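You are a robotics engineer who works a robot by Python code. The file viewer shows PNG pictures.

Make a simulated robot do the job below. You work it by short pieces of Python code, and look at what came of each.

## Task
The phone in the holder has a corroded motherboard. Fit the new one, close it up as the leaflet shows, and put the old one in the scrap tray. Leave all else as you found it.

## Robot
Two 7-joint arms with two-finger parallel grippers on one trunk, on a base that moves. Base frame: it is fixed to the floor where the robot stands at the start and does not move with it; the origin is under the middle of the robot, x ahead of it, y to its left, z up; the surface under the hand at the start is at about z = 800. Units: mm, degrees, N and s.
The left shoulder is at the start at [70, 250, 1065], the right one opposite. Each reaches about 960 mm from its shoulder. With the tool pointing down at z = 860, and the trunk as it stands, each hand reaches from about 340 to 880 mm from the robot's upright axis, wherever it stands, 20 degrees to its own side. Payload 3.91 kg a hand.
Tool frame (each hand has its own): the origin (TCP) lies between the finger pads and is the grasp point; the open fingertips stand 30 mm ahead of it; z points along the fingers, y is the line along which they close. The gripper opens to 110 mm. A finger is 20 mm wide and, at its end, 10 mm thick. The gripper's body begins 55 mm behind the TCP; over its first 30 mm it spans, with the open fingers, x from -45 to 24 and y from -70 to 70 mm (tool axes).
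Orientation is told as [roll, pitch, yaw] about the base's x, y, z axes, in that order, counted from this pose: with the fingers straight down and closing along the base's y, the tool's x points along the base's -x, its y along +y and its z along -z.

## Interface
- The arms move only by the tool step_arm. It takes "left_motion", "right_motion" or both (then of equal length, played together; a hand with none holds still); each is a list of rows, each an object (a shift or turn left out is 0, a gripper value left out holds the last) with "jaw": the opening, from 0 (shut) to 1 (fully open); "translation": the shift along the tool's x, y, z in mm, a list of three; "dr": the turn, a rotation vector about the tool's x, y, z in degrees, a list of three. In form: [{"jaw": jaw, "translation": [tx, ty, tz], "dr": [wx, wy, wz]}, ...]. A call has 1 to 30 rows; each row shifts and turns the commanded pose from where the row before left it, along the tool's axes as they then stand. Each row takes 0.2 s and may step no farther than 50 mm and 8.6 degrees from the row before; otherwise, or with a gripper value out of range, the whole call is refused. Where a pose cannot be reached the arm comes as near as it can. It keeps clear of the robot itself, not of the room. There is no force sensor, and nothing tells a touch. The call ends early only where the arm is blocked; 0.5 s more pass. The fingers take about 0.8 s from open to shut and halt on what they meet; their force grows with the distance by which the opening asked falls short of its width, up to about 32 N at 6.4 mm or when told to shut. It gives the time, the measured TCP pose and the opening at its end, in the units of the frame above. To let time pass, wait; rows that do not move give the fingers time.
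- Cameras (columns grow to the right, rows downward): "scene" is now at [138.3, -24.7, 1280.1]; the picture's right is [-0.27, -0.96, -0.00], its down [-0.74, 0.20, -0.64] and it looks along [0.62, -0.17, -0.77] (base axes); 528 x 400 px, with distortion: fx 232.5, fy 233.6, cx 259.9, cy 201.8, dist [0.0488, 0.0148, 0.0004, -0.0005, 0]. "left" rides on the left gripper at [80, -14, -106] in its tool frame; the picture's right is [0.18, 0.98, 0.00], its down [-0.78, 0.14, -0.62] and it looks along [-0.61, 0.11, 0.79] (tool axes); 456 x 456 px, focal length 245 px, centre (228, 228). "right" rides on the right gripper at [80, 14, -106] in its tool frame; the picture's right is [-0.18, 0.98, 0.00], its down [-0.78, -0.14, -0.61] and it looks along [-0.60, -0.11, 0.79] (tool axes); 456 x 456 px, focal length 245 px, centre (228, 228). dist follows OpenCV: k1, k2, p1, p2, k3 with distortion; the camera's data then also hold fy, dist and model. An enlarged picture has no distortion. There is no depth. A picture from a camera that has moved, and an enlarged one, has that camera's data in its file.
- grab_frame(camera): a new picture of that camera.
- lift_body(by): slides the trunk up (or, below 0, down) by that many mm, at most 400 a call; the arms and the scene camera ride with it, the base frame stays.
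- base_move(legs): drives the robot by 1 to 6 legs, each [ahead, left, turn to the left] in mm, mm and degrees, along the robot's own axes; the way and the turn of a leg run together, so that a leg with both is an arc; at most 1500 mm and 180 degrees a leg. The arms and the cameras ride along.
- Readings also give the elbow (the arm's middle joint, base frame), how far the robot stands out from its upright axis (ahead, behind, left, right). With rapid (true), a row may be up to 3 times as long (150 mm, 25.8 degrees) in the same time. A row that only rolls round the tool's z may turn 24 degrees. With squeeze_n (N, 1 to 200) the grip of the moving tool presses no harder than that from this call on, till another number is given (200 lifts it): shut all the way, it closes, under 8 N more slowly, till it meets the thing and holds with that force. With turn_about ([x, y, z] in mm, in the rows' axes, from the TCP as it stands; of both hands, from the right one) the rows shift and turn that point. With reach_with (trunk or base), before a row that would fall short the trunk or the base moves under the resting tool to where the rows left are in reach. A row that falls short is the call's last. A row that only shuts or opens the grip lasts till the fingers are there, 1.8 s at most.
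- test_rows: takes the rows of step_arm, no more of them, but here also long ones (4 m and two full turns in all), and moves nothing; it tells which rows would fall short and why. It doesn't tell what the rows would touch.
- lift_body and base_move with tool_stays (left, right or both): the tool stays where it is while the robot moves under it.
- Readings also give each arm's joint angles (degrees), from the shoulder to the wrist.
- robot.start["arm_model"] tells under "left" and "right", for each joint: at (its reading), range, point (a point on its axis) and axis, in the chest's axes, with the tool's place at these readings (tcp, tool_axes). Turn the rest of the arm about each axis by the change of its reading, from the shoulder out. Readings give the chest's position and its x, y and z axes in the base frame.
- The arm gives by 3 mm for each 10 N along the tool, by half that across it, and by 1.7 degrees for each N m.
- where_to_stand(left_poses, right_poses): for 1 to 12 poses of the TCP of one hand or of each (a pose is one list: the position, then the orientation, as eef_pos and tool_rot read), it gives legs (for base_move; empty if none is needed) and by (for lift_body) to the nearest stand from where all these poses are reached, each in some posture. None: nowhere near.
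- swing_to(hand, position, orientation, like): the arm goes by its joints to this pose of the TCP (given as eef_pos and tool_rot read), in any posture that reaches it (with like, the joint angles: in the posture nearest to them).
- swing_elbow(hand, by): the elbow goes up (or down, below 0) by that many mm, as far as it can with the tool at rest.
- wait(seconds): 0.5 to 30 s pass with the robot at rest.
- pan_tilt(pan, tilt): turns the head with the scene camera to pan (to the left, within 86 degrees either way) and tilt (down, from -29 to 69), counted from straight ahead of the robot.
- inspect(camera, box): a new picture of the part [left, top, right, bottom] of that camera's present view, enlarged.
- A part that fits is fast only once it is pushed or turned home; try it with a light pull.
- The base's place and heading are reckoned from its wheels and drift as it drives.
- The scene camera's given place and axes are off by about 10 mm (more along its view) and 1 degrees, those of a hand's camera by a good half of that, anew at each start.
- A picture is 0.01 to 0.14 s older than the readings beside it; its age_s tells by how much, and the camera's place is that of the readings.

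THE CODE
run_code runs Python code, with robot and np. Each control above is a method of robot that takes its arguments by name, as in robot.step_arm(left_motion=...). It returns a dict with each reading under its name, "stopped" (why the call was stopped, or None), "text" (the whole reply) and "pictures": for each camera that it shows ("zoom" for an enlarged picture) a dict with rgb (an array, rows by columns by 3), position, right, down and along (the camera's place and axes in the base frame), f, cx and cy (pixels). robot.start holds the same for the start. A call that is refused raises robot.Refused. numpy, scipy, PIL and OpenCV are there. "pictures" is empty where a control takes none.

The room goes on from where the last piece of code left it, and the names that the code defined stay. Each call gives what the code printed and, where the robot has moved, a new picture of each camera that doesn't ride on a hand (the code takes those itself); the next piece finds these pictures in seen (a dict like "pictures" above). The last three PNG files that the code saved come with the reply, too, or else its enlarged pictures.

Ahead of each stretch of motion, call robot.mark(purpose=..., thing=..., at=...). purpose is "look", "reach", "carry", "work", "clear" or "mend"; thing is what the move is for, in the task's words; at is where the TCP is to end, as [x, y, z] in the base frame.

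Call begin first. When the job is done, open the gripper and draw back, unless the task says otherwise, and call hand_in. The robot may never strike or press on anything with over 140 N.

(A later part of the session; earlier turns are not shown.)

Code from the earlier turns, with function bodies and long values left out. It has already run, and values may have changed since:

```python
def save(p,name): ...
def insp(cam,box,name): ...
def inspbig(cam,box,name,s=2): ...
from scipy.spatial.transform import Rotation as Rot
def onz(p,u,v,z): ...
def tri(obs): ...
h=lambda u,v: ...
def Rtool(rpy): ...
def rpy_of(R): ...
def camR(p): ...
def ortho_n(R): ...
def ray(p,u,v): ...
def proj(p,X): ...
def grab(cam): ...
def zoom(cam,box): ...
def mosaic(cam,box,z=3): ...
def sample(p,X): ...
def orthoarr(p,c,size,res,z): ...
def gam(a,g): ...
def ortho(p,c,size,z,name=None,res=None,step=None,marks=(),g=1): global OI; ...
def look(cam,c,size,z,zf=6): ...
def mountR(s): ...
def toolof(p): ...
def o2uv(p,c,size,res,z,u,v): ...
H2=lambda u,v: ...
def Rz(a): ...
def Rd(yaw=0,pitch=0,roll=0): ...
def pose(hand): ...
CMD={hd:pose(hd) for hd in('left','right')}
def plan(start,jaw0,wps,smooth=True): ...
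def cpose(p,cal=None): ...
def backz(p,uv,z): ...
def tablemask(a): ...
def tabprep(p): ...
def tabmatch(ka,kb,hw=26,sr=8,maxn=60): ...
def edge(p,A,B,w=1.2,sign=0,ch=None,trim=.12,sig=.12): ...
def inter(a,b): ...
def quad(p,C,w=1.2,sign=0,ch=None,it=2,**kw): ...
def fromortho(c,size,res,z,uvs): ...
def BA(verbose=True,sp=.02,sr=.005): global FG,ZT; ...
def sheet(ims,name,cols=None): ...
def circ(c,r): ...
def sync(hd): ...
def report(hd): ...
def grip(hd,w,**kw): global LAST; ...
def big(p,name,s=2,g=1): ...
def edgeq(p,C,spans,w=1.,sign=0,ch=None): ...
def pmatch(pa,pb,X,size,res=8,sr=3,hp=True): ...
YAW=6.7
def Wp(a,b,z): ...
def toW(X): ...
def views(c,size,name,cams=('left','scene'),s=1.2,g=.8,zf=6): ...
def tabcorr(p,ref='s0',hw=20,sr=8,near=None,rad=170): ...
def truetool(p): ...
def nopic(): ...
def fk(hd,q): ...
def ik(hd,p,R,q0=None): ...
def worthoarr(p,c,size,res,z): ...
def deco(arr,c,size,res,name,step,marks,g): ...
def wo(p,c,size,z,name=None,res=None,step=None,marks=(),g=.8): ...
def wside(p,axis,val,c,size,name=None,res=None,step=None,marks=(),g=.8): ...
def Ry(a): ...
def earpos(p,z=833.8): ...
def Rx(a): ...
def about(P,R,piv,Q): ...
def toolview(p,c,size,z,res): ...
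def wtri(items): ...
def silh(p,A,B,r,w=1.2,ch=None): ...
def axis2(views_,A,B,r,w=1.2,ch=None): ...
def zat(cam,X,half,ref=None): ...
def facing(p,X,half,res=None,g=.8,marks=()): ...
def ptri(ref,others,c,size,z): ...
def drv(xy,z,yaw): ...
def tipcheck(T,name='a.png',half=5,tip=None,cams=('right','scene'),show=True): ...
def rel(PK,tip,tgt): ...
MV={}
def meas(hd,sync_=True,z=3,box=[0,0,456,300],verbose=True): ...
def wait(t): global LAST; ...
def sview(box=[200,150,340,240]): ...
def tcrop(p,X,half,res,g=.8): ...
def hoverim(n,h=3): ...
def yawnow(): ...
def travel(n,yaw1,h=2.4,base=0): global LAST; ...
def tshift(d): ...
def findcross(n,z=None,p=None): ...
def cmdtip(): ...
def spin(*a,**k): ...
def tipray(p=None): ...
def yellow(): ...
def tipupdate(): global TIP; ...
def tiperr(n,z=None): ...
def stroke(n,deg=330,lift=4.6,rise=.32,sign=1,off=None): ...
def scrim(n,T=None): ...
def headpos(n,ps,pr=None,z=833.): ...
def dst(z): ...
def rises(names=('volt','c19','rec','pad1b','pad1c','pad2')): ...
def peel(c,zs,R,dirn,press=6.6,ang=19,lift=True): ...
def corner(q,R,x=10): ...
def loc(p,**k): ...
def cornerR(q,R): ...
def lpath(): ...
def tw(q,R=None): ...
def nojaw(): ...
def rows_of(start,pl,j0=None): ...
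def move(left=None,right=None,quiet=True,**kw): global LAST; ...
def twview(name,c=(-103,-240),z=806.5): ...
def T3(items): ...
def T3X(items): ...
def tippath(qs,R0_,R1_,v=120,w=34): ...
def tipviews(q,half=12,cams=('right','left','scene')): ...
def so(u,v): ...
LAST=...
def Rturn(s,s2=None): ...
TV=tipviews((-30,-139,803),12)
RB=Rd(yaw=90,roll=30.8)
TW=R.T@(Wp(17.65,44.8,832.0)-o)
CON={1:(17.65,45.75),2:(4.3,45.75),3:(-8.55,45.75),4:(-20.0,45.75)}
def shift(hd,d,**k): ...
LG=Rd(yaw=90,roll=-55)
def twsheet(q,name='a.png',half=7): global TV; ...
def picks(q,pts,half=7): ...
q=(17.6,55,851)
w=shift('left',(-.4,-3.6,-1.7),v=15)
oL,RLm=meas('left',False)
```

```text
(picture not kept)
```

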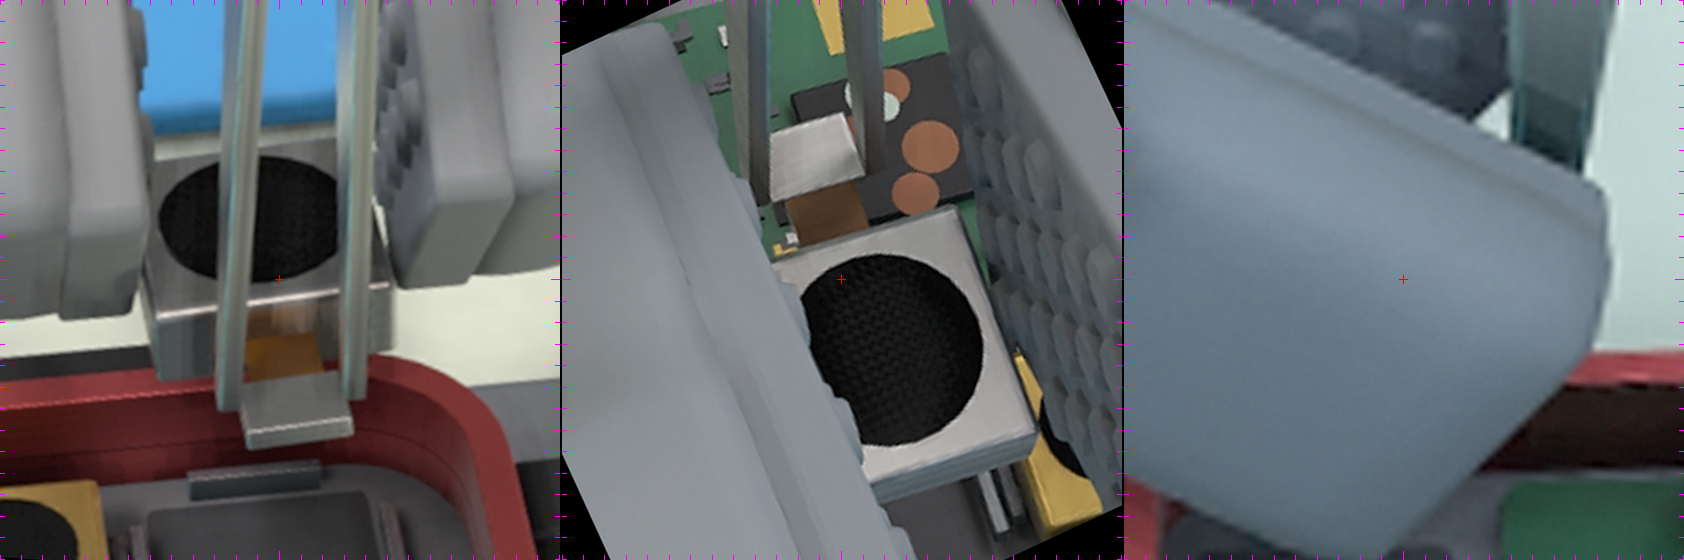

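```python
w=shift('right',(0,0,4),v=10)
robot.mark(purpose='clear',thing='camera module',at=w['p'].tolist())
move(right=[dict(p=CMD['right'][0],t=.4),w],squeeze_n=2)
o,R=meas('right',False);oL,RLm=meas('left',False);print(LAST['right_width'],LAST['left_width'])
nopic();twsheet((17.6,53,850),half=13)
```

```text
meas right [ 17.97  24.67 937.74] err [ 0.11 -0.65 -0.77] [-0.29  0.04 -0.01]
meas left [ 16.7   73.69 872.74] err [-0.5  -1.05  1.04] [ 0.22 -0.11  0.03]
2.9 10.5
at 487 s; pictures: scene, z.png, a.png
```

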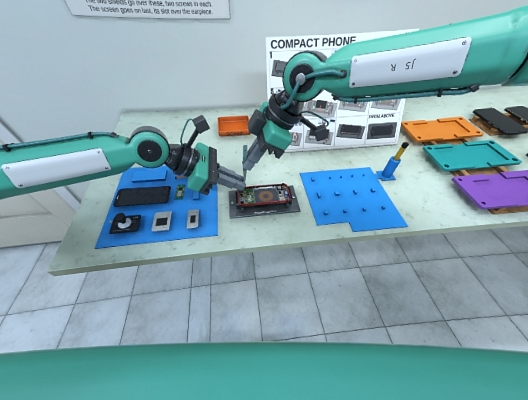

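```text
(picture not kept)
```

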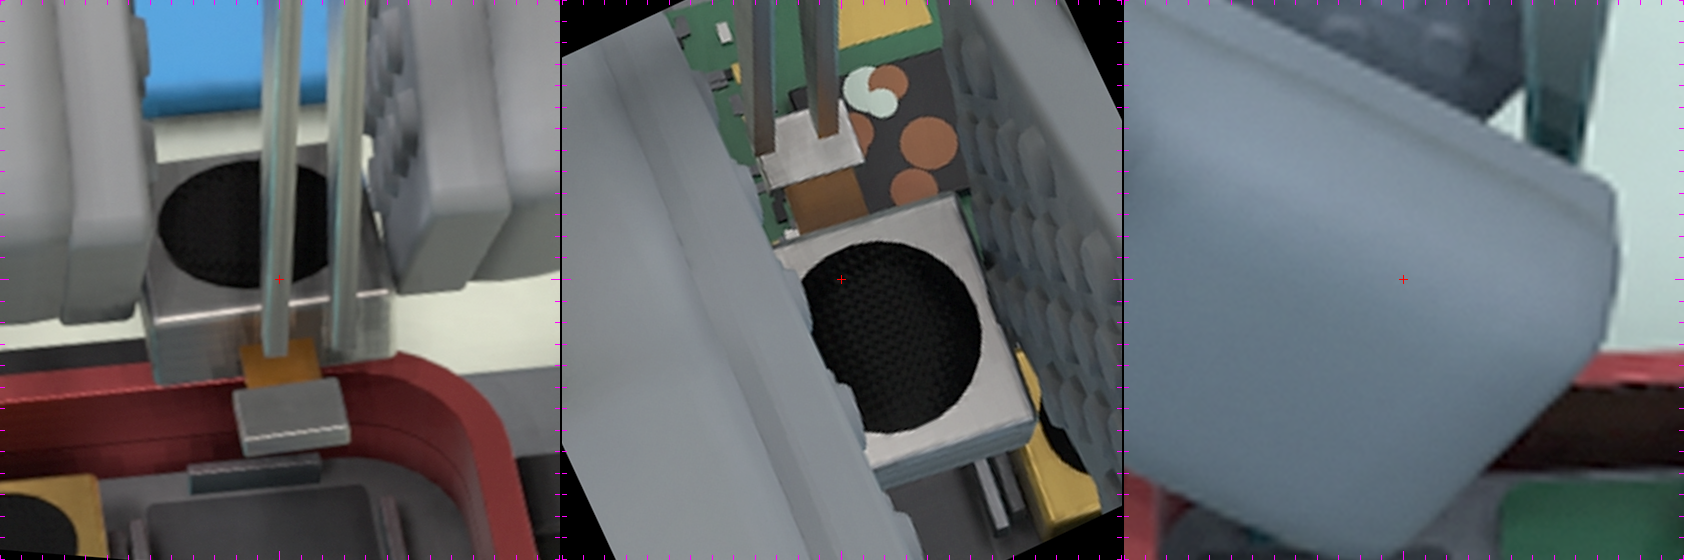

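```python
PARK={1:(39,134),2:(13,134),3:(-13,134),4:(-39,134)}
offL=CMD['left'][0]-oL
def lc(q,off=None): return dict(p=cornerR(q,LG)+(offL if off is None else off),R=LG)
wl=[dict(**lc((20,80,850)),v=70),dict(**lc((36,122,835)),v=120),dict(**lc((39,134,815)),v=90),dict(**lc((39,134,805.5)),v=30)]
offR=CMD['right'][0]-o
wr=[dict(p=CMD['right'][0],t=.6),dict(p=tw((5,45.7,845),RB)['p']+offR,v=50),dict(p=tw((4.3,45.7,834),RB)['p']+offR,v=25)]
robot.mark(purpose='carry',thing='camera module',at=wl[-1]['p'].tolist())
move(left=wl,right=wr,squeeze_n=12)
o,R=meas('right',False);oL,RLm=meas('left',False);print(LAST['right_width'],LAST['left_width'],'corner',toW(oL+RLm@[-10,0,30]),'tip',toW(o+R@TW))
ps=sview([170,140,340,240])
nopic();twsheet((39,131,805),half=13);tq=toW(o+R@TW);TVm=TV;twsheet(tq,'b.png')
```

```text
meas right [  4.31  24.42 916.89] err [ 0.17 -0.64 -0.97] [-0.33 -0.06 -0.03]
meas left [ 39.53 153.52 830.58] err [ 0.03 -0.37  0.72] [ 0.06 -0.09 -0.02]
1.5 10.5 corner [ 39.56 134.71 805.16] tip [  4.46  45.24 833.68]
at 489 s; pictures: scene, z.png, a.png, b.png
```

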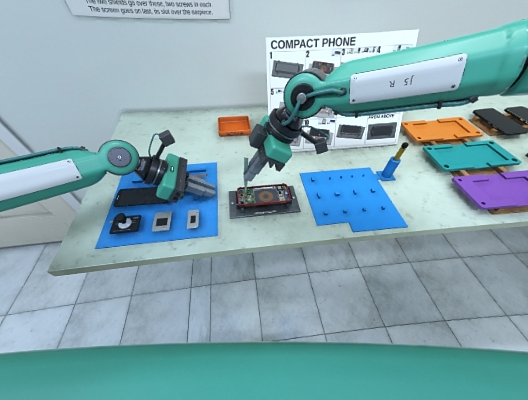

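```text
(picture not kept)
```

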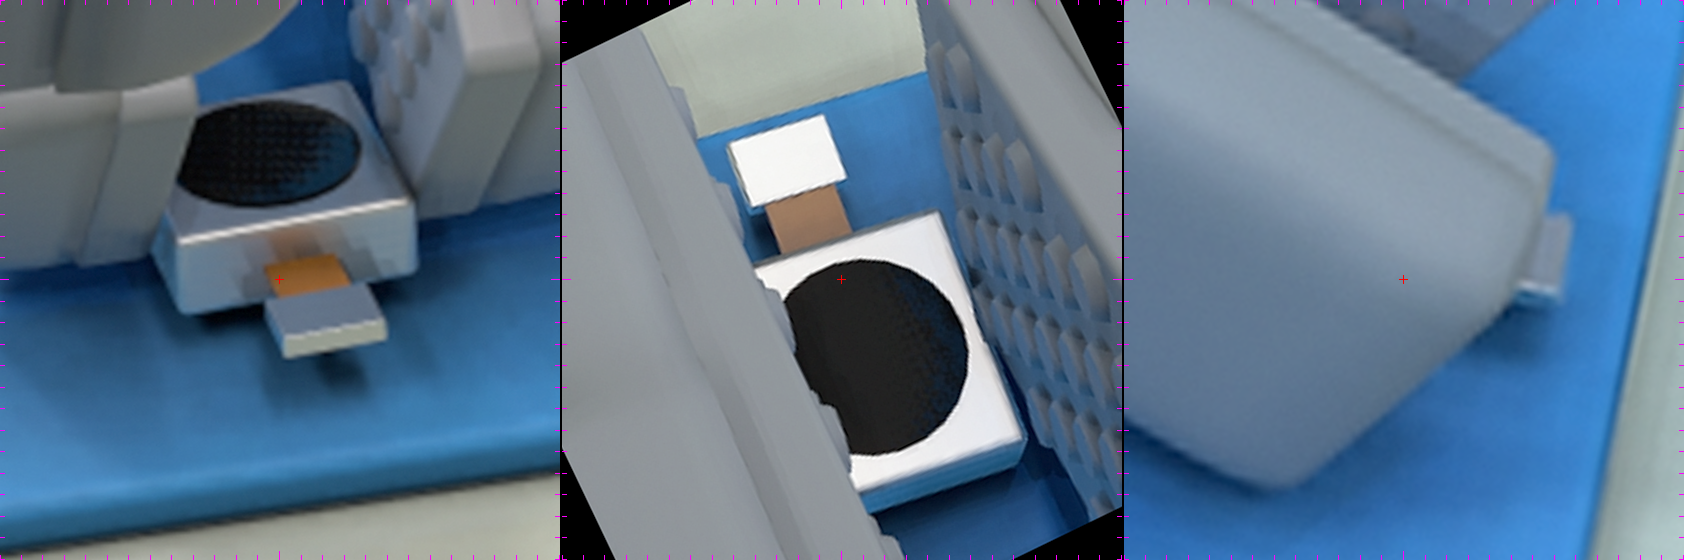

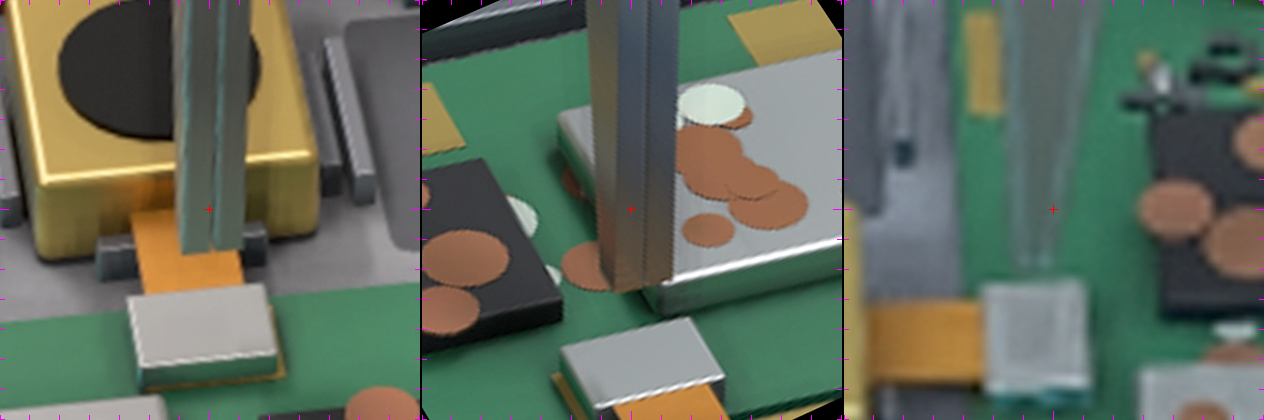

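```python
def setdown(dz,jaw=21):
    w=shift('left',(0,0,-dz),v=10)
    robot.mark(purpose='carry',thing='module',at=w['p'].tolist())
    move(left=[w])
    grip('left',jaw)
def toframe():
    p0=CMD['left'][0]
    wl=[dict(p=p0+[0,0,12],v=50),dict(**lc((toW(p0)[0]*.5,105,835)),jaw=45,v=130),dict(**lc((0,62,842)),jaw=73,v=110),dict(**lc((0,39.5,836)),jaw=73,v=80),dict(**lc((0,39.5,826.2)),jaw=73,v=35)]
    robot.mark(purpose='reach',thing='phone frame',at=wl[-1]['p'].tolist())
    move(left=wl)
    oL,RLm=meas('left',False);print('corner',toW(oL+RLm@[-10,0,30]),LAST['left_width']);return oL,RLm
setdown(3.4)
pm=zat('left',Wp(39,131,803),16,MV['left'])
oL,RLm=toframe()
nopic();big(pm,'a.png',1.3,.8);big(grab('left'),'b.png',1.6)
```

```text
left at [543.31 -71.58 826.57] rpy [-0.22 55.17 96.53] err [-1.26 -1.33  0.1 ] [-0.15 -0.14  0.01] | read-cam [-0.36 -0.06  0.98] w 20.5 q [68, 56, -81, 111, 113, -40, 131]
meas left [ -0.35  58.42 851.38] err [-0.85 -0.97  0.82] [0.44 0.12 0.17]
corner [ -0.35  39.78 825.84] 73.3
at 492 s; pictures: scene, z.png, a.png, b.png
```

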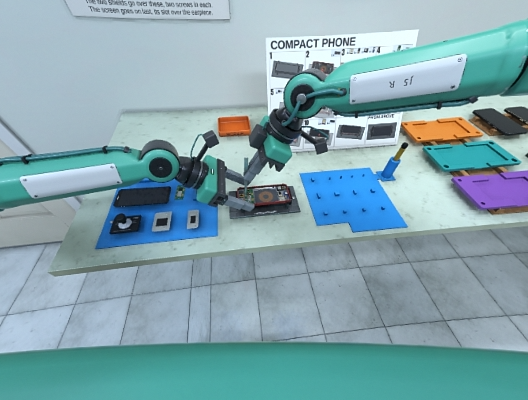

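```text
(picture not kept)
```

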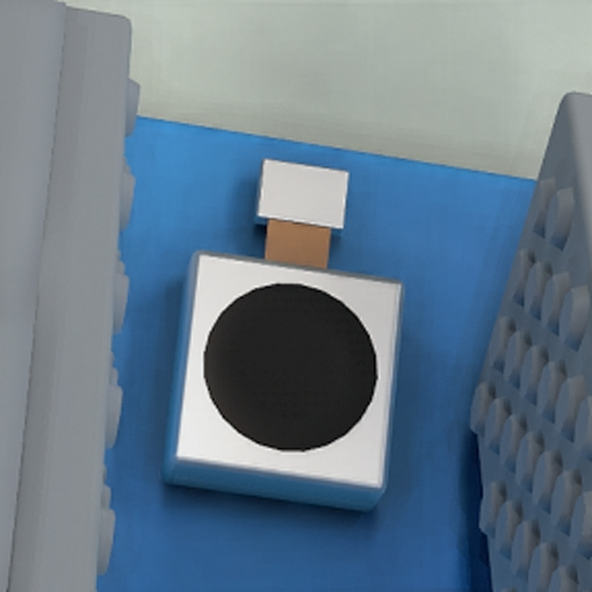

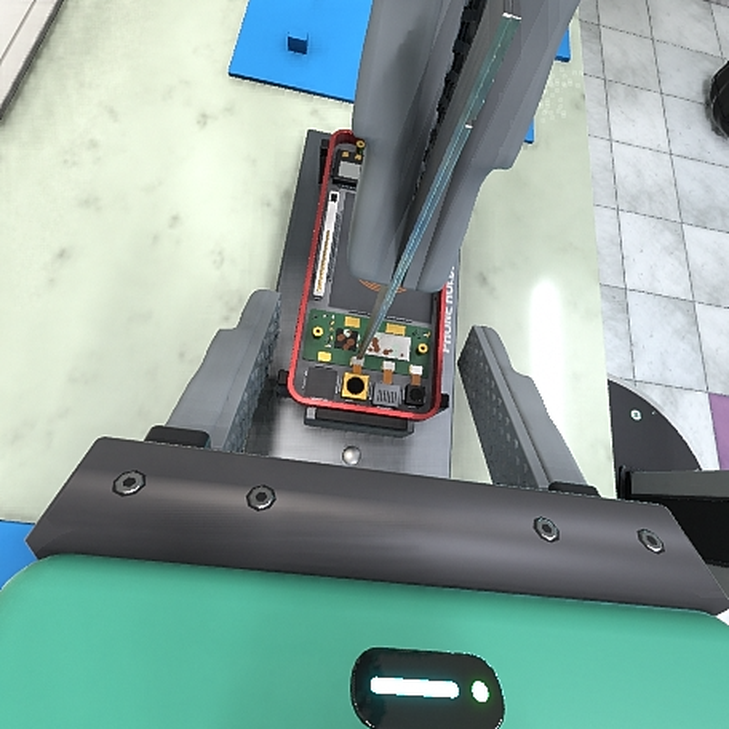

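```python
def holdframe(dx):
    robot.mark(purpose='work',thing='phone frame',at=CMD['left'][0].tolist())
    w=shift('left',(dx,0,0),t=.2);move(left=[w]);grip('left',0,squeeze_n=22)
    move(left=[shift('left',(0,0,-2.2),t=.2)])
    oL,RLm=meas('left',False);print('corner',toW(oL+RLm@[-10,0,30]),LAST['left_width'])
holdframe(.6)
o,R=meas('right',False);ps=sview([200,140,340,240])
tq=np.array([4.4,45.7,830.]);nopic();twsheet(tq);wside(ps,'x',4.4,(890,45),(140,50),'b.png',res=6)
```

```text
left at [ 514.75 -169.85  849.76] rpy [-0.19 54.87 96.61] err [-2.71 -1.27 -0.8 ] [ 0.14 -0.1   0.07] | read-cam [ 0.6  -3.28  1.58] w 58.7 q [74, 47, -87, 116, 96, -34, 156]
meas left [ -0.01  58.34 851.63] err [-1.1  -1.05  3.27] [ 0.16 -0.26  0.16]
corner [  0.16  39.57 826.18] 58.7
meas right [  3.82  24.39 917.19] err [-0.32 -0.67 -0.67] [-0.33 -0.09 -0.02]
at 495 s; pictures: scene, z.png, a.png, b.png
```

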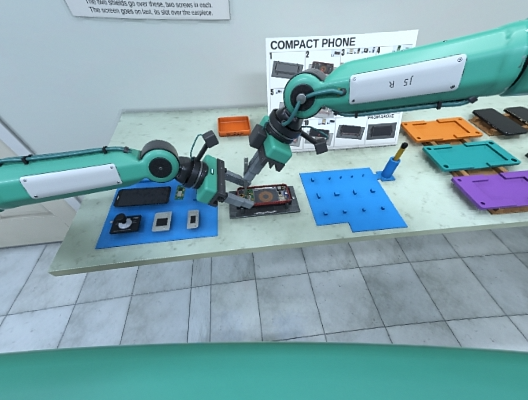

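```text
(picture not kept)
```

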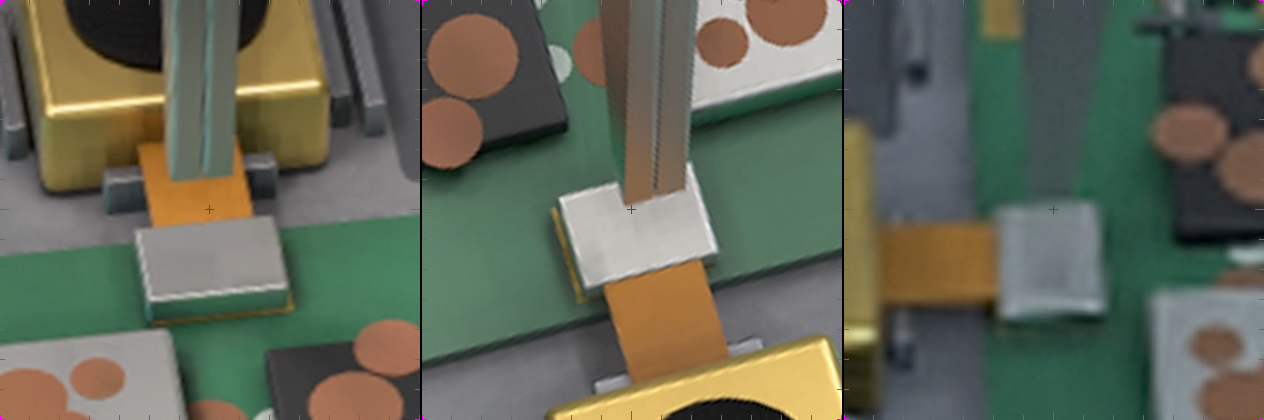

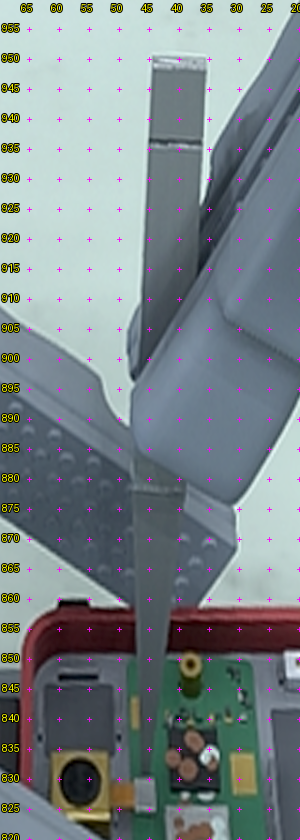

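```python
def tiptri(q,pts,half=7):
    res=min(30,280/half);A=np.zeros((3,3));b=np.zeros(3);L=[]
    for c,uv in pts.items():
        p,u,v=facing(TV[c],Wp(*q),half,res=res)[1](*uv);o_,_=cpose(p);X=onz(p,u,v,q[2]);d=(X-o_)/np.linalg.norm(X-o_)
        o_=o_-Rz(YAW)@np.array({'right':(0,-.62,0),'left':(0,.62,0),'scene':(-1,0,0)}[c]);P=np.eye(3)-np.outer(d,d);A+=P;b+=P@o_;L.append((P,o_))
    X=np.linalg.solve(A,b);return toW(X).round(2),[round(float(np.linalg.norm(P@(X-o_))),2) for P,o_ in L]
t_,r_=tiptri(tq,dict(right=(202,178),left=(234,197)));c_,r2=picks(tq,dict(right=(212,259),left=(216,225.5)))
print(t_,r_,c_,r2)
TW=R.T@(Wp(*t_)-o);print(TW)
def tipgo(d,droll=0,v=12):
    p0,R0_=CMD['right'];R1=Rz(YAW)@Rx(droll)@Rz(-YAW)@R0_
    return dict(p=p0+R0_@TW-R1@TW+Rz(YAW)@np.array(d,float),R=R1,v=v)
d=c_+[0,0,.8]-t_;print(d)
w=tipgo(d,-1.0);RB=w['R']
robot.mark(purpose='reach',thing='second camera module',at=w['p'].tolist())
move(right=[w])
o,R=meas('right',False);oL,RLm=meas('left',False);print('tip',toW(o+R@TW))
tq=c_;nopic();twsheet(tq)
```

```text
[  3.88  45.6  832.28] [0.16, 0.16] [  4.3   45.56 827.8 ] [0.16 0.16]
[24.78  0.09 83.94]
[ 0.42 -0.04 -3.68]
meas right [  4.27  25.99 914.12] err [-0.12 -0.5  -0.42] [-0.19 -0.33  0.03]
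meas left [ -0.01  58.44 851.63] err [-1.11 -0.95  3.26] [ 0.01 -0.25  0.16]
tip [  4.84  45.93 828.9 ]
at 495 s; pictures: scene, z.png, a.png
```

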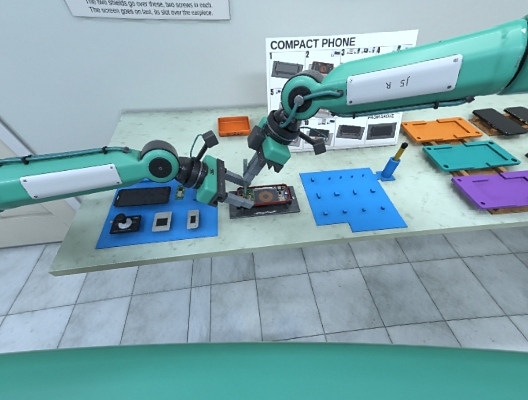

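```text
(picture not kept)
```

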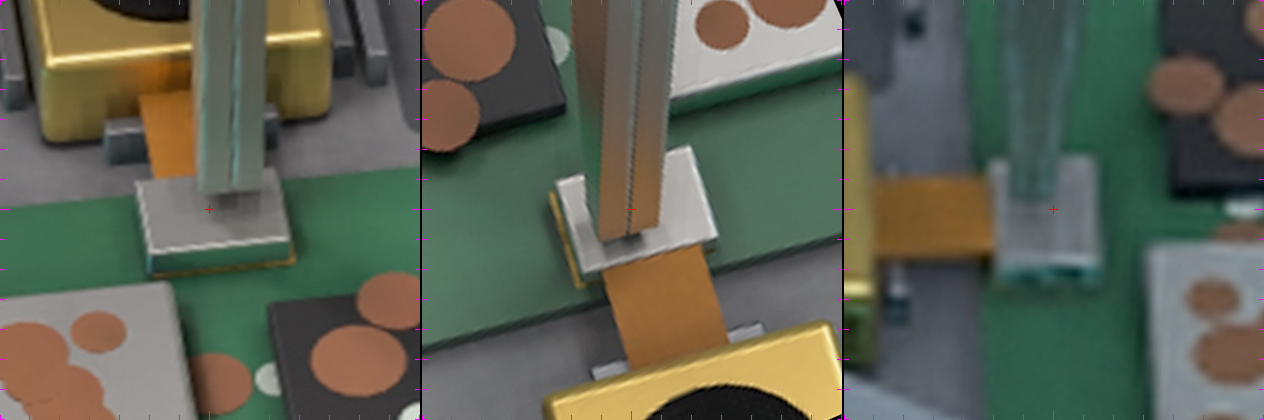

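```python
w=shift('right',(-.5,-.7,-.3),t=.2)
robot.mark(purpose='reach',thing='second camera module',at=w['p'].tolist())
move(right=[w]);grip('right',5.3,squeeze_n=1.5)
o,R=meas('right',False);oL,RLm=meas('left',False)
nopic();twsheet(tq)
```

```text
right at [ 522.67 -201.8   913.06] rpy [ -0.28 -29.53  96.73] err [-1.48 -0.17 -1.18] [-0.26 -0.16 -0.11] | read-cam [ 0.49  0.31 -0.99] w 6.1 q [110, 29, -112, 108, -61, 47, 149]
meas right [  3.17  25.07 913.48] err [-0.72 -0.72 -0.77] [-0.22 -0.19 -0.01]
meas left [  0.05  58.57 851.44] err [-1.05 -0.82  3.08] [-0.07 -0.25  0.13]
at 497 s; pictures: scene, z.png, a.png
```

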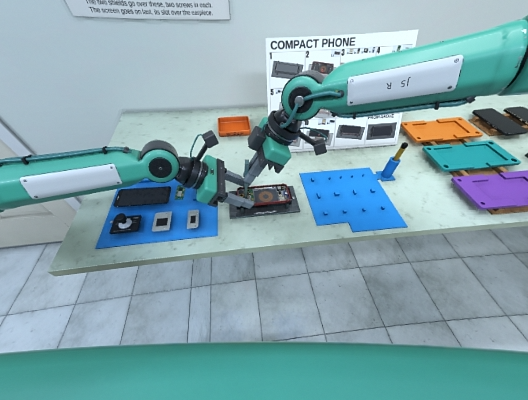

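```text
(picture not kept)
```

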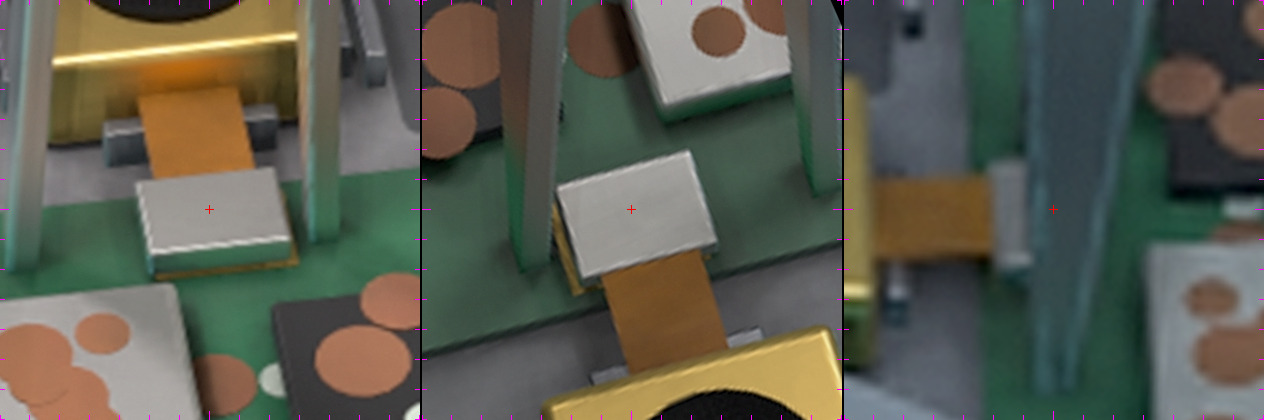

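```python
grip('right',0.5,squeeze_n=1.5)
o,R=meas('right',False);oL,RLm=meas('left',False)
nopic();twsheet(tq)
```

```text
right at [ 522.82 -201.84  914.14] rpy [ -0.38 -29.37  96.81] err [-1.33 -0.2  -0.1 ] [-0.4  -0.27 -0.09] | read-cam [ 0.03  0.25 -1.87] w 3.3 q [110, 29, -112, 108, -62, 47, 149]
meas right [  2.89  24.96 913.7 ] err [-1.   -0.83 -0.54] [-0.38 -0.26 -0.03]
meas left [ -0.01  58.47 851.62] err [-1.11 -0.92  3.26] [-0.02 -0.24  0.16]
at 498 s; pictures: scene, z.png, a.png
```

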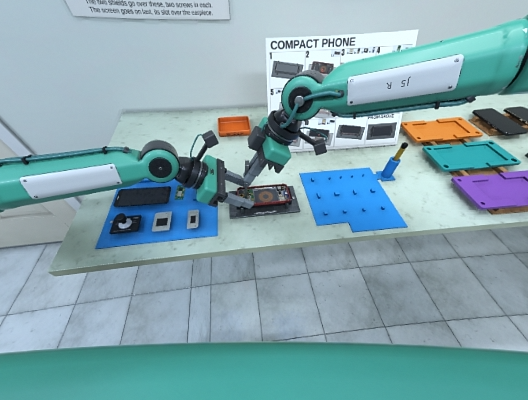

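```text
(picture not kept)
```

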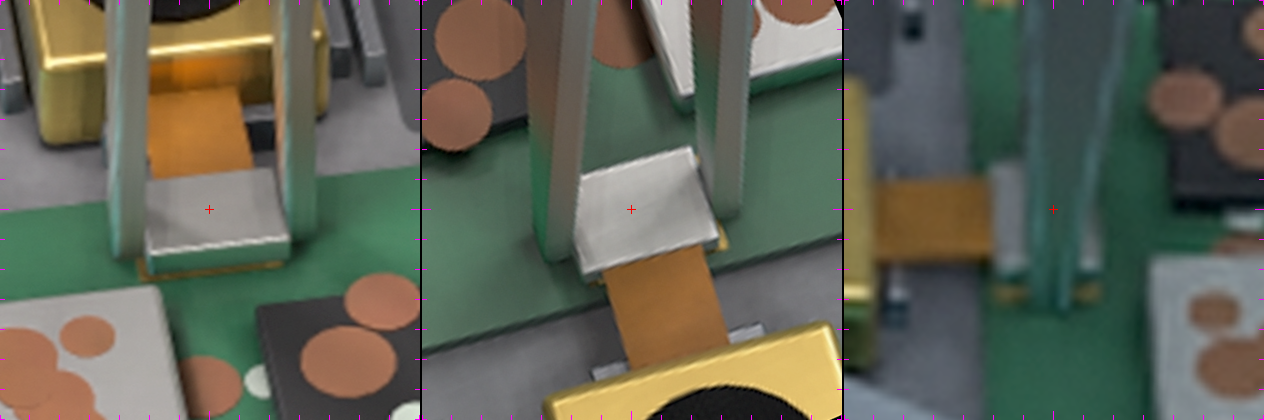

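```python
def pullup(thing):
    w1=shift('right',(0,0,4),v=8);w2=shift('right',(0,0,22),v=30)
    robot.mark(purpose='work',thing=thing,at=w2['p'].tolist())
    move(right=[dict(p=CMD['right'][0],t=.4),w1,w2],squeeze_n=14)
    o,R=meas('right',False);oL,RLm=meas('left',False);print(LAST['right_width']);return o,R
o,R=pullup('second camera module')
nopic();twsheet((4.2,53,850),half=13)
```

```text
meas right [  3.15  25.41 935.7 ] err [-0.73 -0.38 -0.54] [-0.44 -0.23 -0.06]
meas left [ -0.01  58.51 851.66] err [-1.1  -0.88  3.29] [-0.04 -0.22  0.16]
3.1
at 500 s; pictures: scene, z.png, a.png
```

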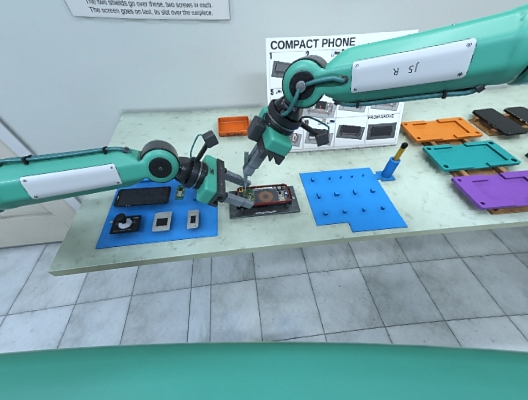

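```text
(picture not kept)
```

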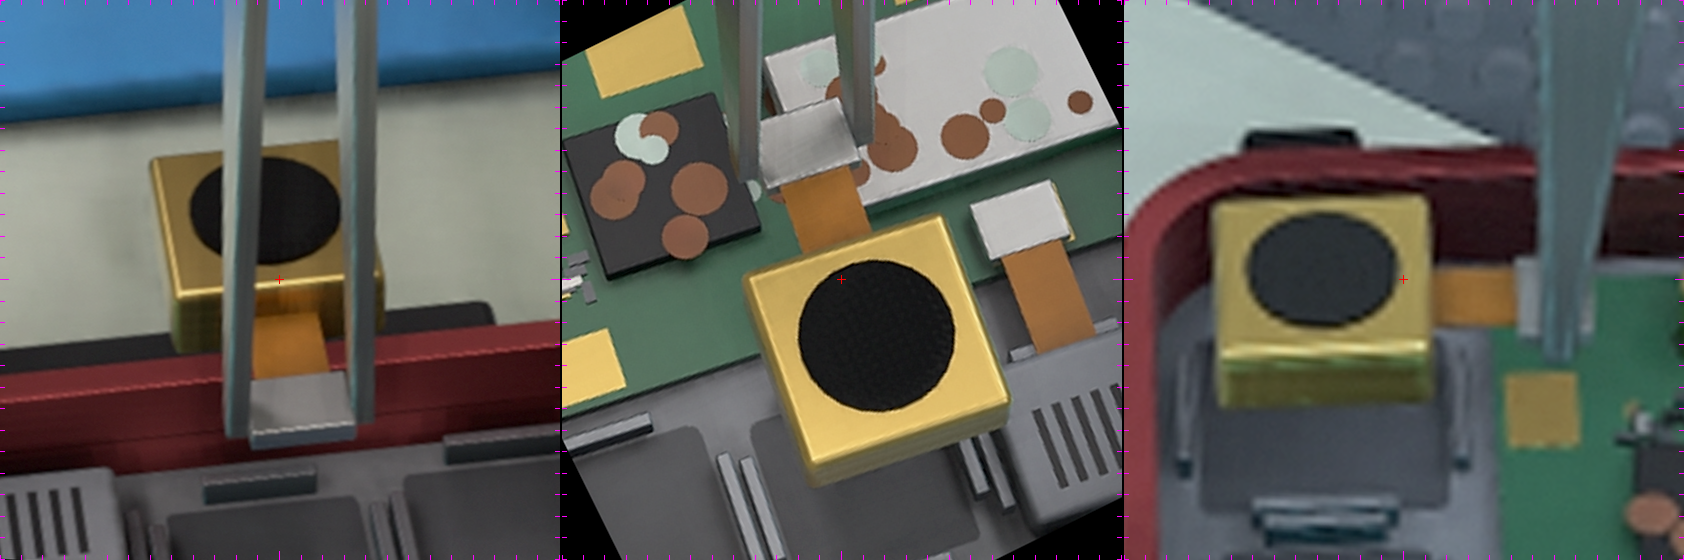

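```python
def rows_of(start,pl,j0=None):
    p0,Ra=start;rows=[];J=[x[2] for x in pl]
    for i,(p,R,j) in enumerate(pl):
        r_={'translation':(Ra.T@(p-p0)).tolist(),'dr':Rot.from_matrix(Ra.T@R).as_rotvec(degrees=True).tolist()}
        if j0 is None: r_['jaw']=j/110;j0=j
        elif abs(j-j0)>1e-6:
            s=np.sign(j-(J[i-1] if i else j0));k=i
            while k+1<len(J) and s*(J[k+1]-J[k])>1e-6: k+=1
            if abs(J[k]-j)<4.5: j=J[k]
            if abs(j-j0)>1e-6 and (abs(j-j0)>=4.5 or j==J[k]): r_['jaw']=float(np.clip(j/110,0,1));j0=j
        rows.append(r_);p0,Ra=p,R
    return rows
q=(4.2,53,850);P=[]
for r_,l_ in [((152,157),(446,400)),((382,277),(183,274)),((176,296),(378,215))]:
    P.append(picks(q,dict(right=r_,left=l_),13)[0]);print(P[-1])
mc=(P[0]+P[1])/2;print(mc)
def takeover(mc,h,thing,jaw=20):
    pL=CMD['left'][0];tg=lc((mc[0],mc[1],mc[2]-h+.4))
    wl=[dict(p=pL+[0,0,2],t=.2),dict(p=pL+[0,0,2.5],jaw=70,t=.2),dict(p=pL+Rz(YAW)@[0,8,17],jaw=70,v=60),dict(p=tg['p']+Rz(YAW)@[0,4,1],R=LG,jaw=jaw+14,v=45),dict(**tg,jaw=jaw,v=15)]
    robot.mark(purpose='reach',thing=thing,at=tg['p'].tolist())
    move(left=wl)
    oL,RLm=meas('left',False);c=toW(oL+RLm@[-10,0,30]);print('corner',c,'err',c-[mc[0],mc[1],mc[2]-h+.4],LAST['left_width']);return c
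c=takeover(mc,3.3,'second camera module')
o,R=meas('right',False);nopic();twsheet((4.2,53,850),half=13)
```

```text
[ -0.89  61.18 850.94]
[  8.6   51.6  850.92]
[ -0.92  51.73 850.9 ]
[  3.85  56.39 850.93]
meas left [  3.32  75.39 873.39] err [-1.03 -0.89  0.99] [ 0.23 -0.08  0.19]
corner [  3.42  56.65 847.91] err [-0.44  0.26 -0.12] 21.6
meas right [  3.48  25.66 935.35] err [-0.4  -0.13 -0.89] [-0.4  -0.18 -0.05]
at 503 s; pictures: scene, z.png, a.png
```

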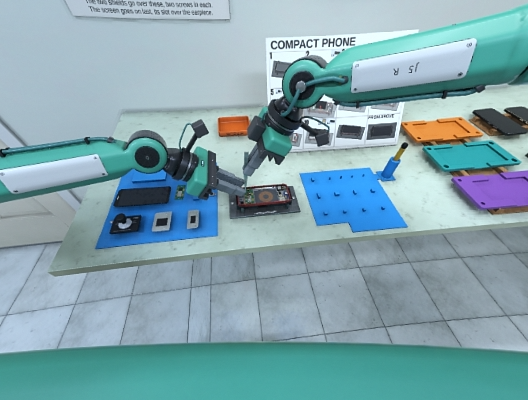

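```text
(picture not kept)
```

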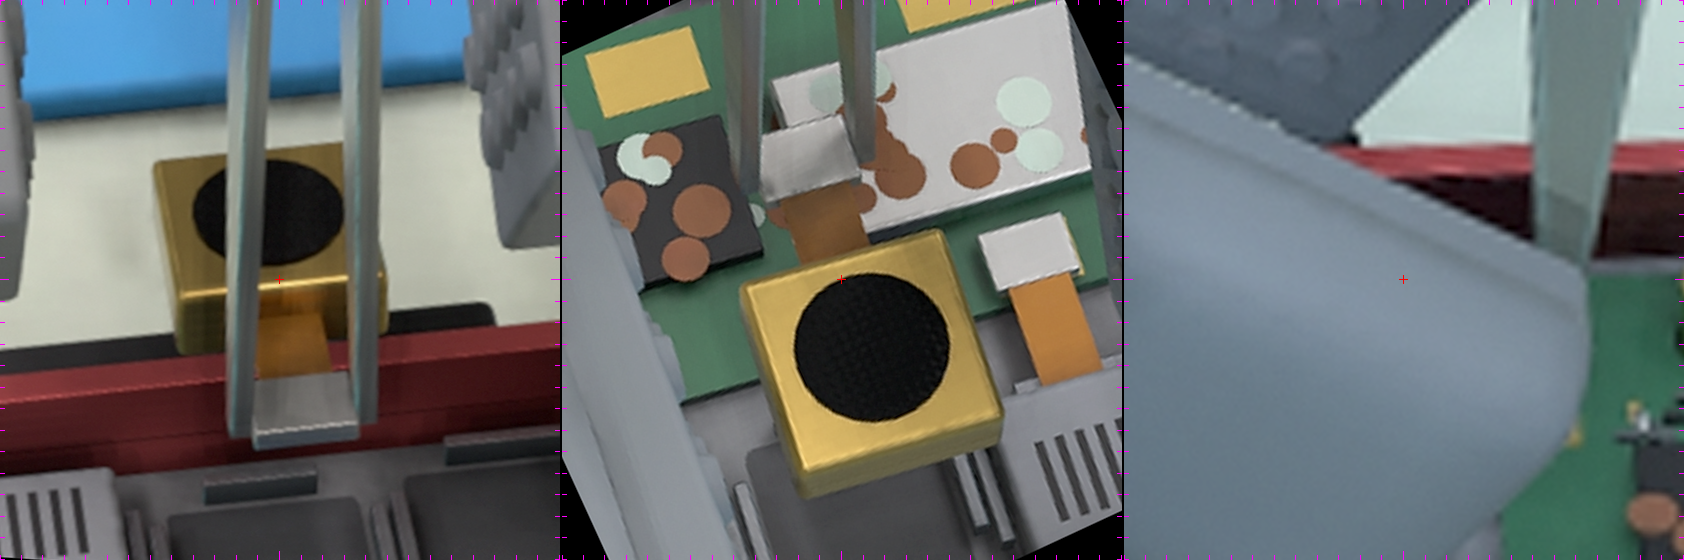

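```python
def handoff(thing,q):
    grip('left',0,squeeze_n=18)
    w=shift('right',(0,0,4.5),v=10)
    robot.mark(purpose='clear',thing=thing,at=w['p'].tolist())
    move(right=[dict(p=CMD['right'][0],t=.4),w],squeeze_n=2.5)
    o,R=meas('right',False);oL,RLm=meas('left',False);print(LAST['right_width'],LAST['left_width'])
    nopic();twsheet(q,half=13);return o,R,oL,RLm
o,R,oL,RLm=handoff('second camera module',(4.2,53,850))
```

```text
left at [ 516.09 -153.63  870.43] rpy [-0.02 54.94 96.8 ] err [-2.64 -2.19 -1.96] [ 0.06 -0.01  0.12] | read-cam [ 2.47 -0.61  3.21] w 8.7 q [76, 49, -86, 117, 100, -36, 154]
meas right [  3.36  25.09 939.93] err [-0.52 -0.69 -0.81] [-0.08 -0.17 -0.04]
meas left [  3.41  75.02 873.11] err [-0.94 -1.26  0.72] [ 0.13 -0.13  0.16]
2.4 8.7
at 505 s; pictures: scene, z.png, a.png
```

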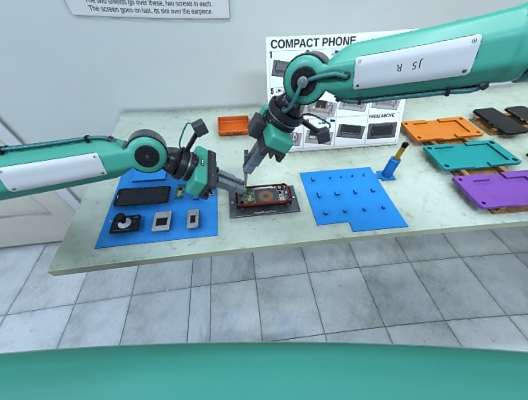

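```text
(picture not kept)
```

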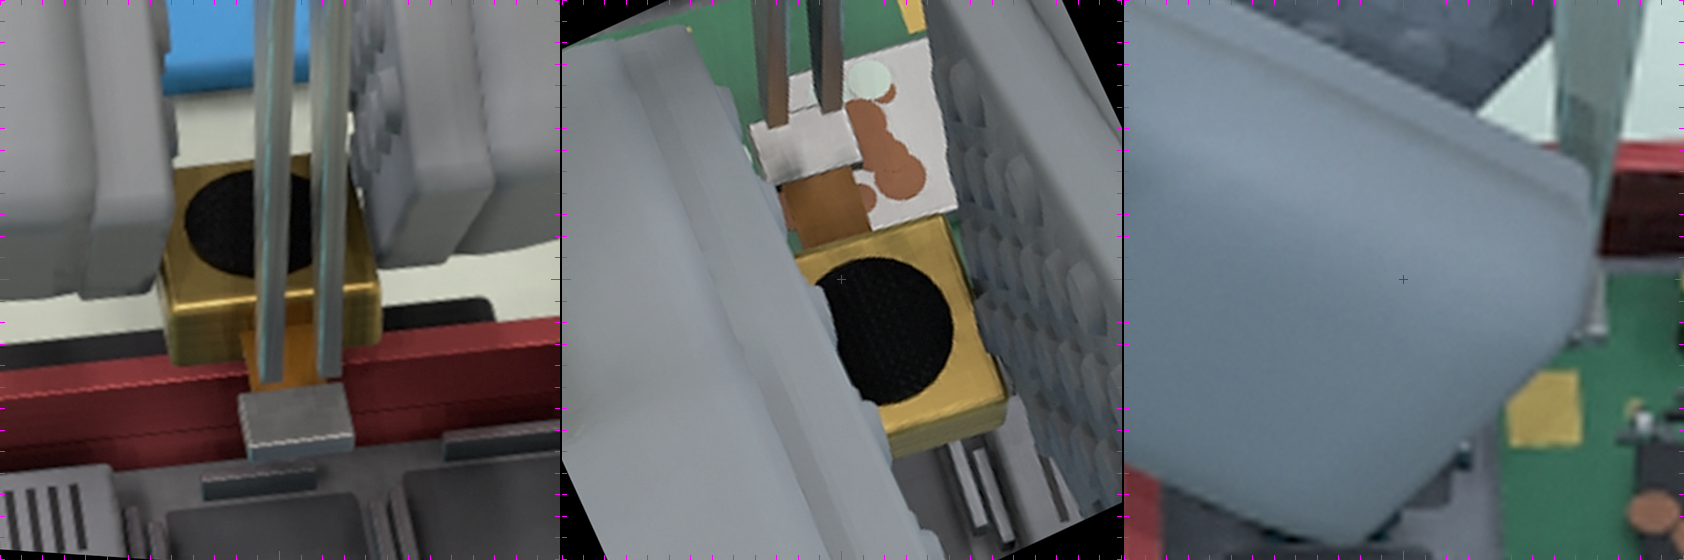

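```python
def park(n,nxt,thing,zc=802.2):
    global TW
    x,y=PARK[n];c0=toW(CMD['left'][0]+LG@[-10,0,30])
    wl=[dict(**lc((c0[0],80,850)),v=70),dict(**lc((x*.9+c0[0]*.1,122,835)),v=120),dict(**lc((x,y,815)),v=90),dict(**lc((x,y,zc+3)),v=40),dict(**lc((x,y,zc)),v=10)]
    wr=None
    if nxt:
        o,R=truetool(MV['right']);offR=np.array([0.3,0.6,0.8])@Rz(YAW).T
        wr=[dict(p=CMD['right'][0],t=.6),dict(p=tw((*CON[nxt],845),RB)['p']+offR,v=50),dict(p=tw((*CON[nxt],832.3),RB)['p']+offR,v=25)]
    else: wr=[dict(p=CMD['right'][0],t=.2)]
    robot.mark(purpose='carry',thing=thing,at=wl[-1]['p'].tolist())
    move(left=wl,right=wr,squeeze_n=12)
    oL,RLm=meas('left',False);print('corner',toW(oL+RLm@[-10,0,30]),LAST['left_width'])
    robot.mark(purpose='clear',thing=thing,at=wl[-1]['p'].tolist())
    grip('left',19)
    return zat('left',Wp(x,y-3,803),16,MV['left'])
TW=TW+np.array([.5,0,.86])*2.0
offL=np.array([.7,.8,-.8])@Rz(YAW).T
pm=park(2,3,'second camera module')
oL,RLm=toframe()
c=toW(oL+RLm@[-10,0,30]);holdframe(-c[0]*1.3 if abs(c[0])>.3 else 0)
o,R=meas('right',False);ps=sview([200,140,340,240]);print(toW(o+R@TW))
tq=np.array([-8.5,45.7,830.]);nopic();twsheet(tq);sheet([big(pm,None,1.2,.8),wside(ps,'x',-8.5,(890,45),(140,50),res=6)],'b.png')
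```

```text
meas left [ 13.2 153.  828.8] err [-0.5  -0.64  2.  ] [-0.11 -0.11  0.07]
corner [ 13.27 134.11 803.44] 8.7
left at [517.09 -73.82 827.08] rpy [-0.04 55.29 96.91] err [-1.89 -0.3   0.28] [-0.29 -0.06  0.24] | read-cam [ 0.46 -2.62  1.46] w 19.1 q [67, 58, -82, 115, 110, -38, 134]
meas left [ -0.43  58.   852.19] err [-1.13 -1.14  1.39] [ 0.23 -0.09  0.17]
corner [ -0.34  39.26 826.71] 72.8
left at [ 516.34 -169.95  850.58] rpy [ 0.05 55.13 96.84] err [-1.2  -1.12 -0.22] [-0.13  0.01  0.11] | read-cam [-0.09 -0.69  1.87] w 58.5 q [74, 47, -87, 116, 96, -34, 156]
meas left [  0.09  58.04 852.26] err [-1.05 -1.1   3.66] [-0.09  0.01  0.18]
corner [  0.14  39.16 826.89] 58.5
meas right [ -9.    25.94 919.37] err [-0.66 -0.2  -0.87] [-0.11 -0.14 -0.04]
[ -8.69  45.98 832.19]
at 512 s; pictures: scene, z.png, a.png, b.png
```

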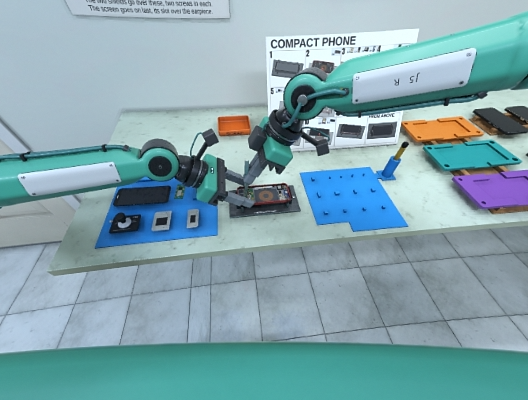

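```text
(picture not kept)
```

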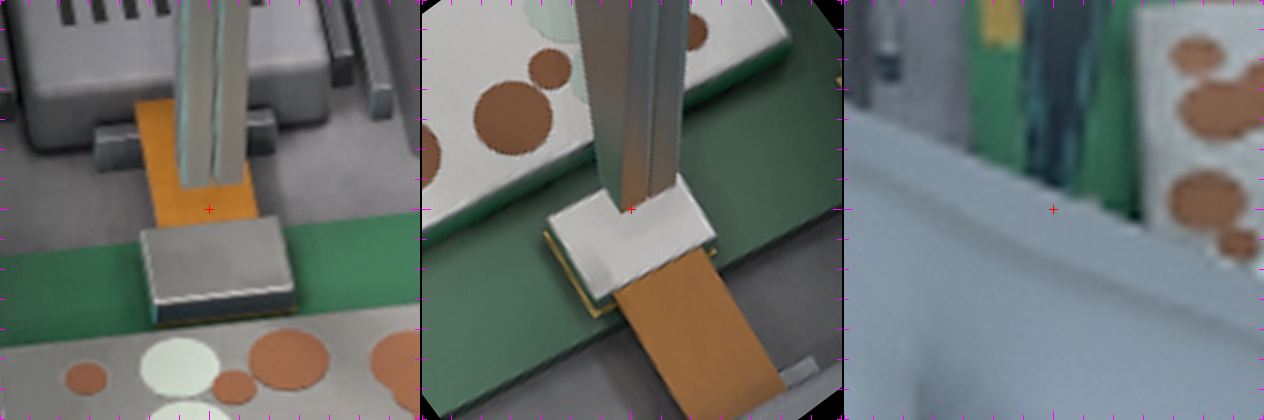

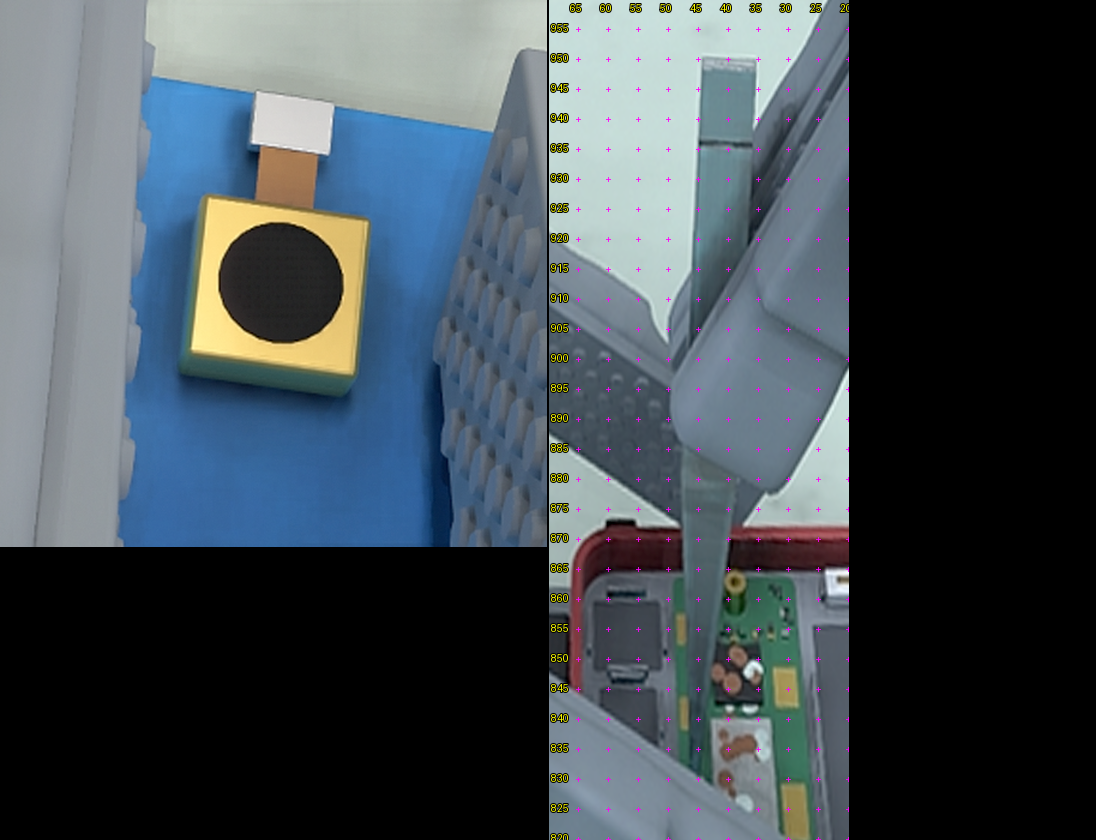

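```python
t_,r_=tiptri(tq,dict(right=(213,185),left=(228,201)));c_,r2=picks(tq,dict(right=(216,260.5),left=(210.5,227.5)))
print(t_,r_,c_,r2)
TW=R.T@(Wp(*t_)-o);print(TW)
d=c_+[0,.1,.6]-t_;print(d)
w=tipgo(d,-1.3);RB=w['R']
robot.mark(purpose='reach',thing='earpiece module',at=w['p'].tolist())
move(right=[w])
o,R=meas('right',False);oL,RLm=meas('left',False);t2=toW(o+R@TW);print('tip',t2,t2-c_)
if abs((t2-c_)[0])<.9 and abs((t2-c_)[1]-.1)<.65 and (t2-c_)[2]>0.1:
    grip('right',4.9,squeeze_n=1.5);o,R=meas('right',False);oL,RLm=meas('left',False)
tq=c_;nopic();twsheet(tq)
```

```text
[ -8.65  45.7  831.89] [0.18, 0.18] [ -8.47  45.51 827.74] [0.16 0.16]
[26.18  0.05 85.78]
[ 0.18 -0.09 -3.55]
meas right [ -8.88  27.17 916.53] err [-0.49 -0.86 -0.59] [-0.12 -0.25 -0.02]
meas left [  0.08  58.11 852.22] err [-1.06 -1.03  3.62] [-0.28  0.01  0.18]
tip [ -8.13  44.94 828.62] [ 0.34 -0.57  0.88]
at 512 s; pictures: scene, z.png, a.png
```

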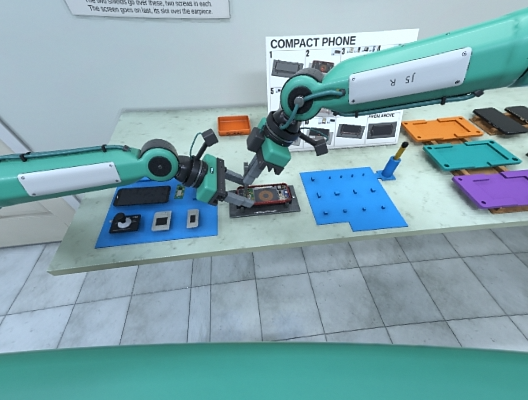

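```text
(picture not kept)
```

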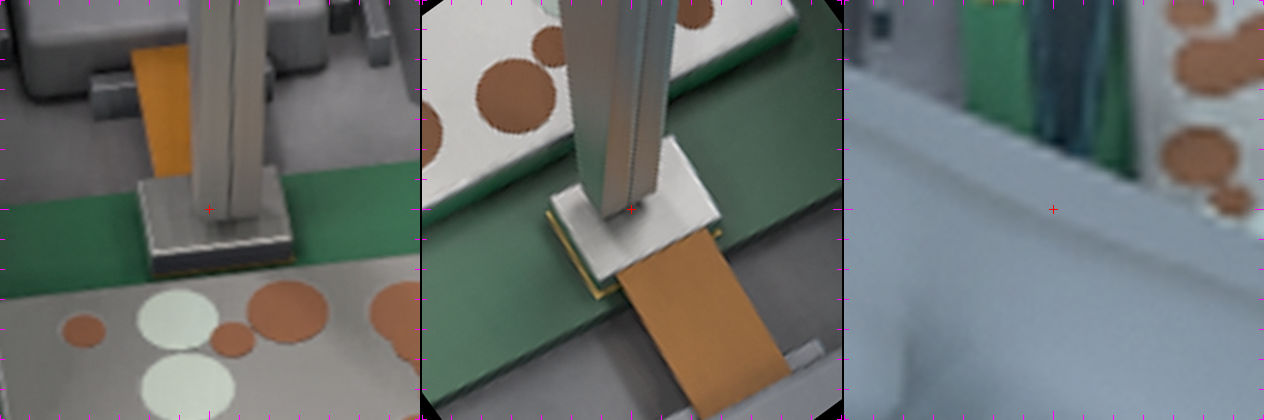

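```python
grip('right',4.9,squeeze_n=1.5);o,R=meas('right',False);oL,RLm=meas('left',False)
nopic();twsheet(tq)
```

```text
right at [ 511.49 -200.35  916.16] rpy [ -0.43 -28.39  96.82] err [-0.2   0.49 -0.96] [-0.12 -0.13 -0.09] | read-cam [ 0.36 -0.84 -0.19] w 2.8 q [112, 28, -114, 110, -61, 46, 151]
meas right [ -8.73  27.34 916.31] err [-0.33 -0.68 -0.81] [-0.15 -0.11  0.  ]
meas left [  0.1   58.16 852.31] err [-1.04 -0.98  3.71] [-0.26  0.03  0.18]
at 513 s; pictures: scene, z.png, a.png
```

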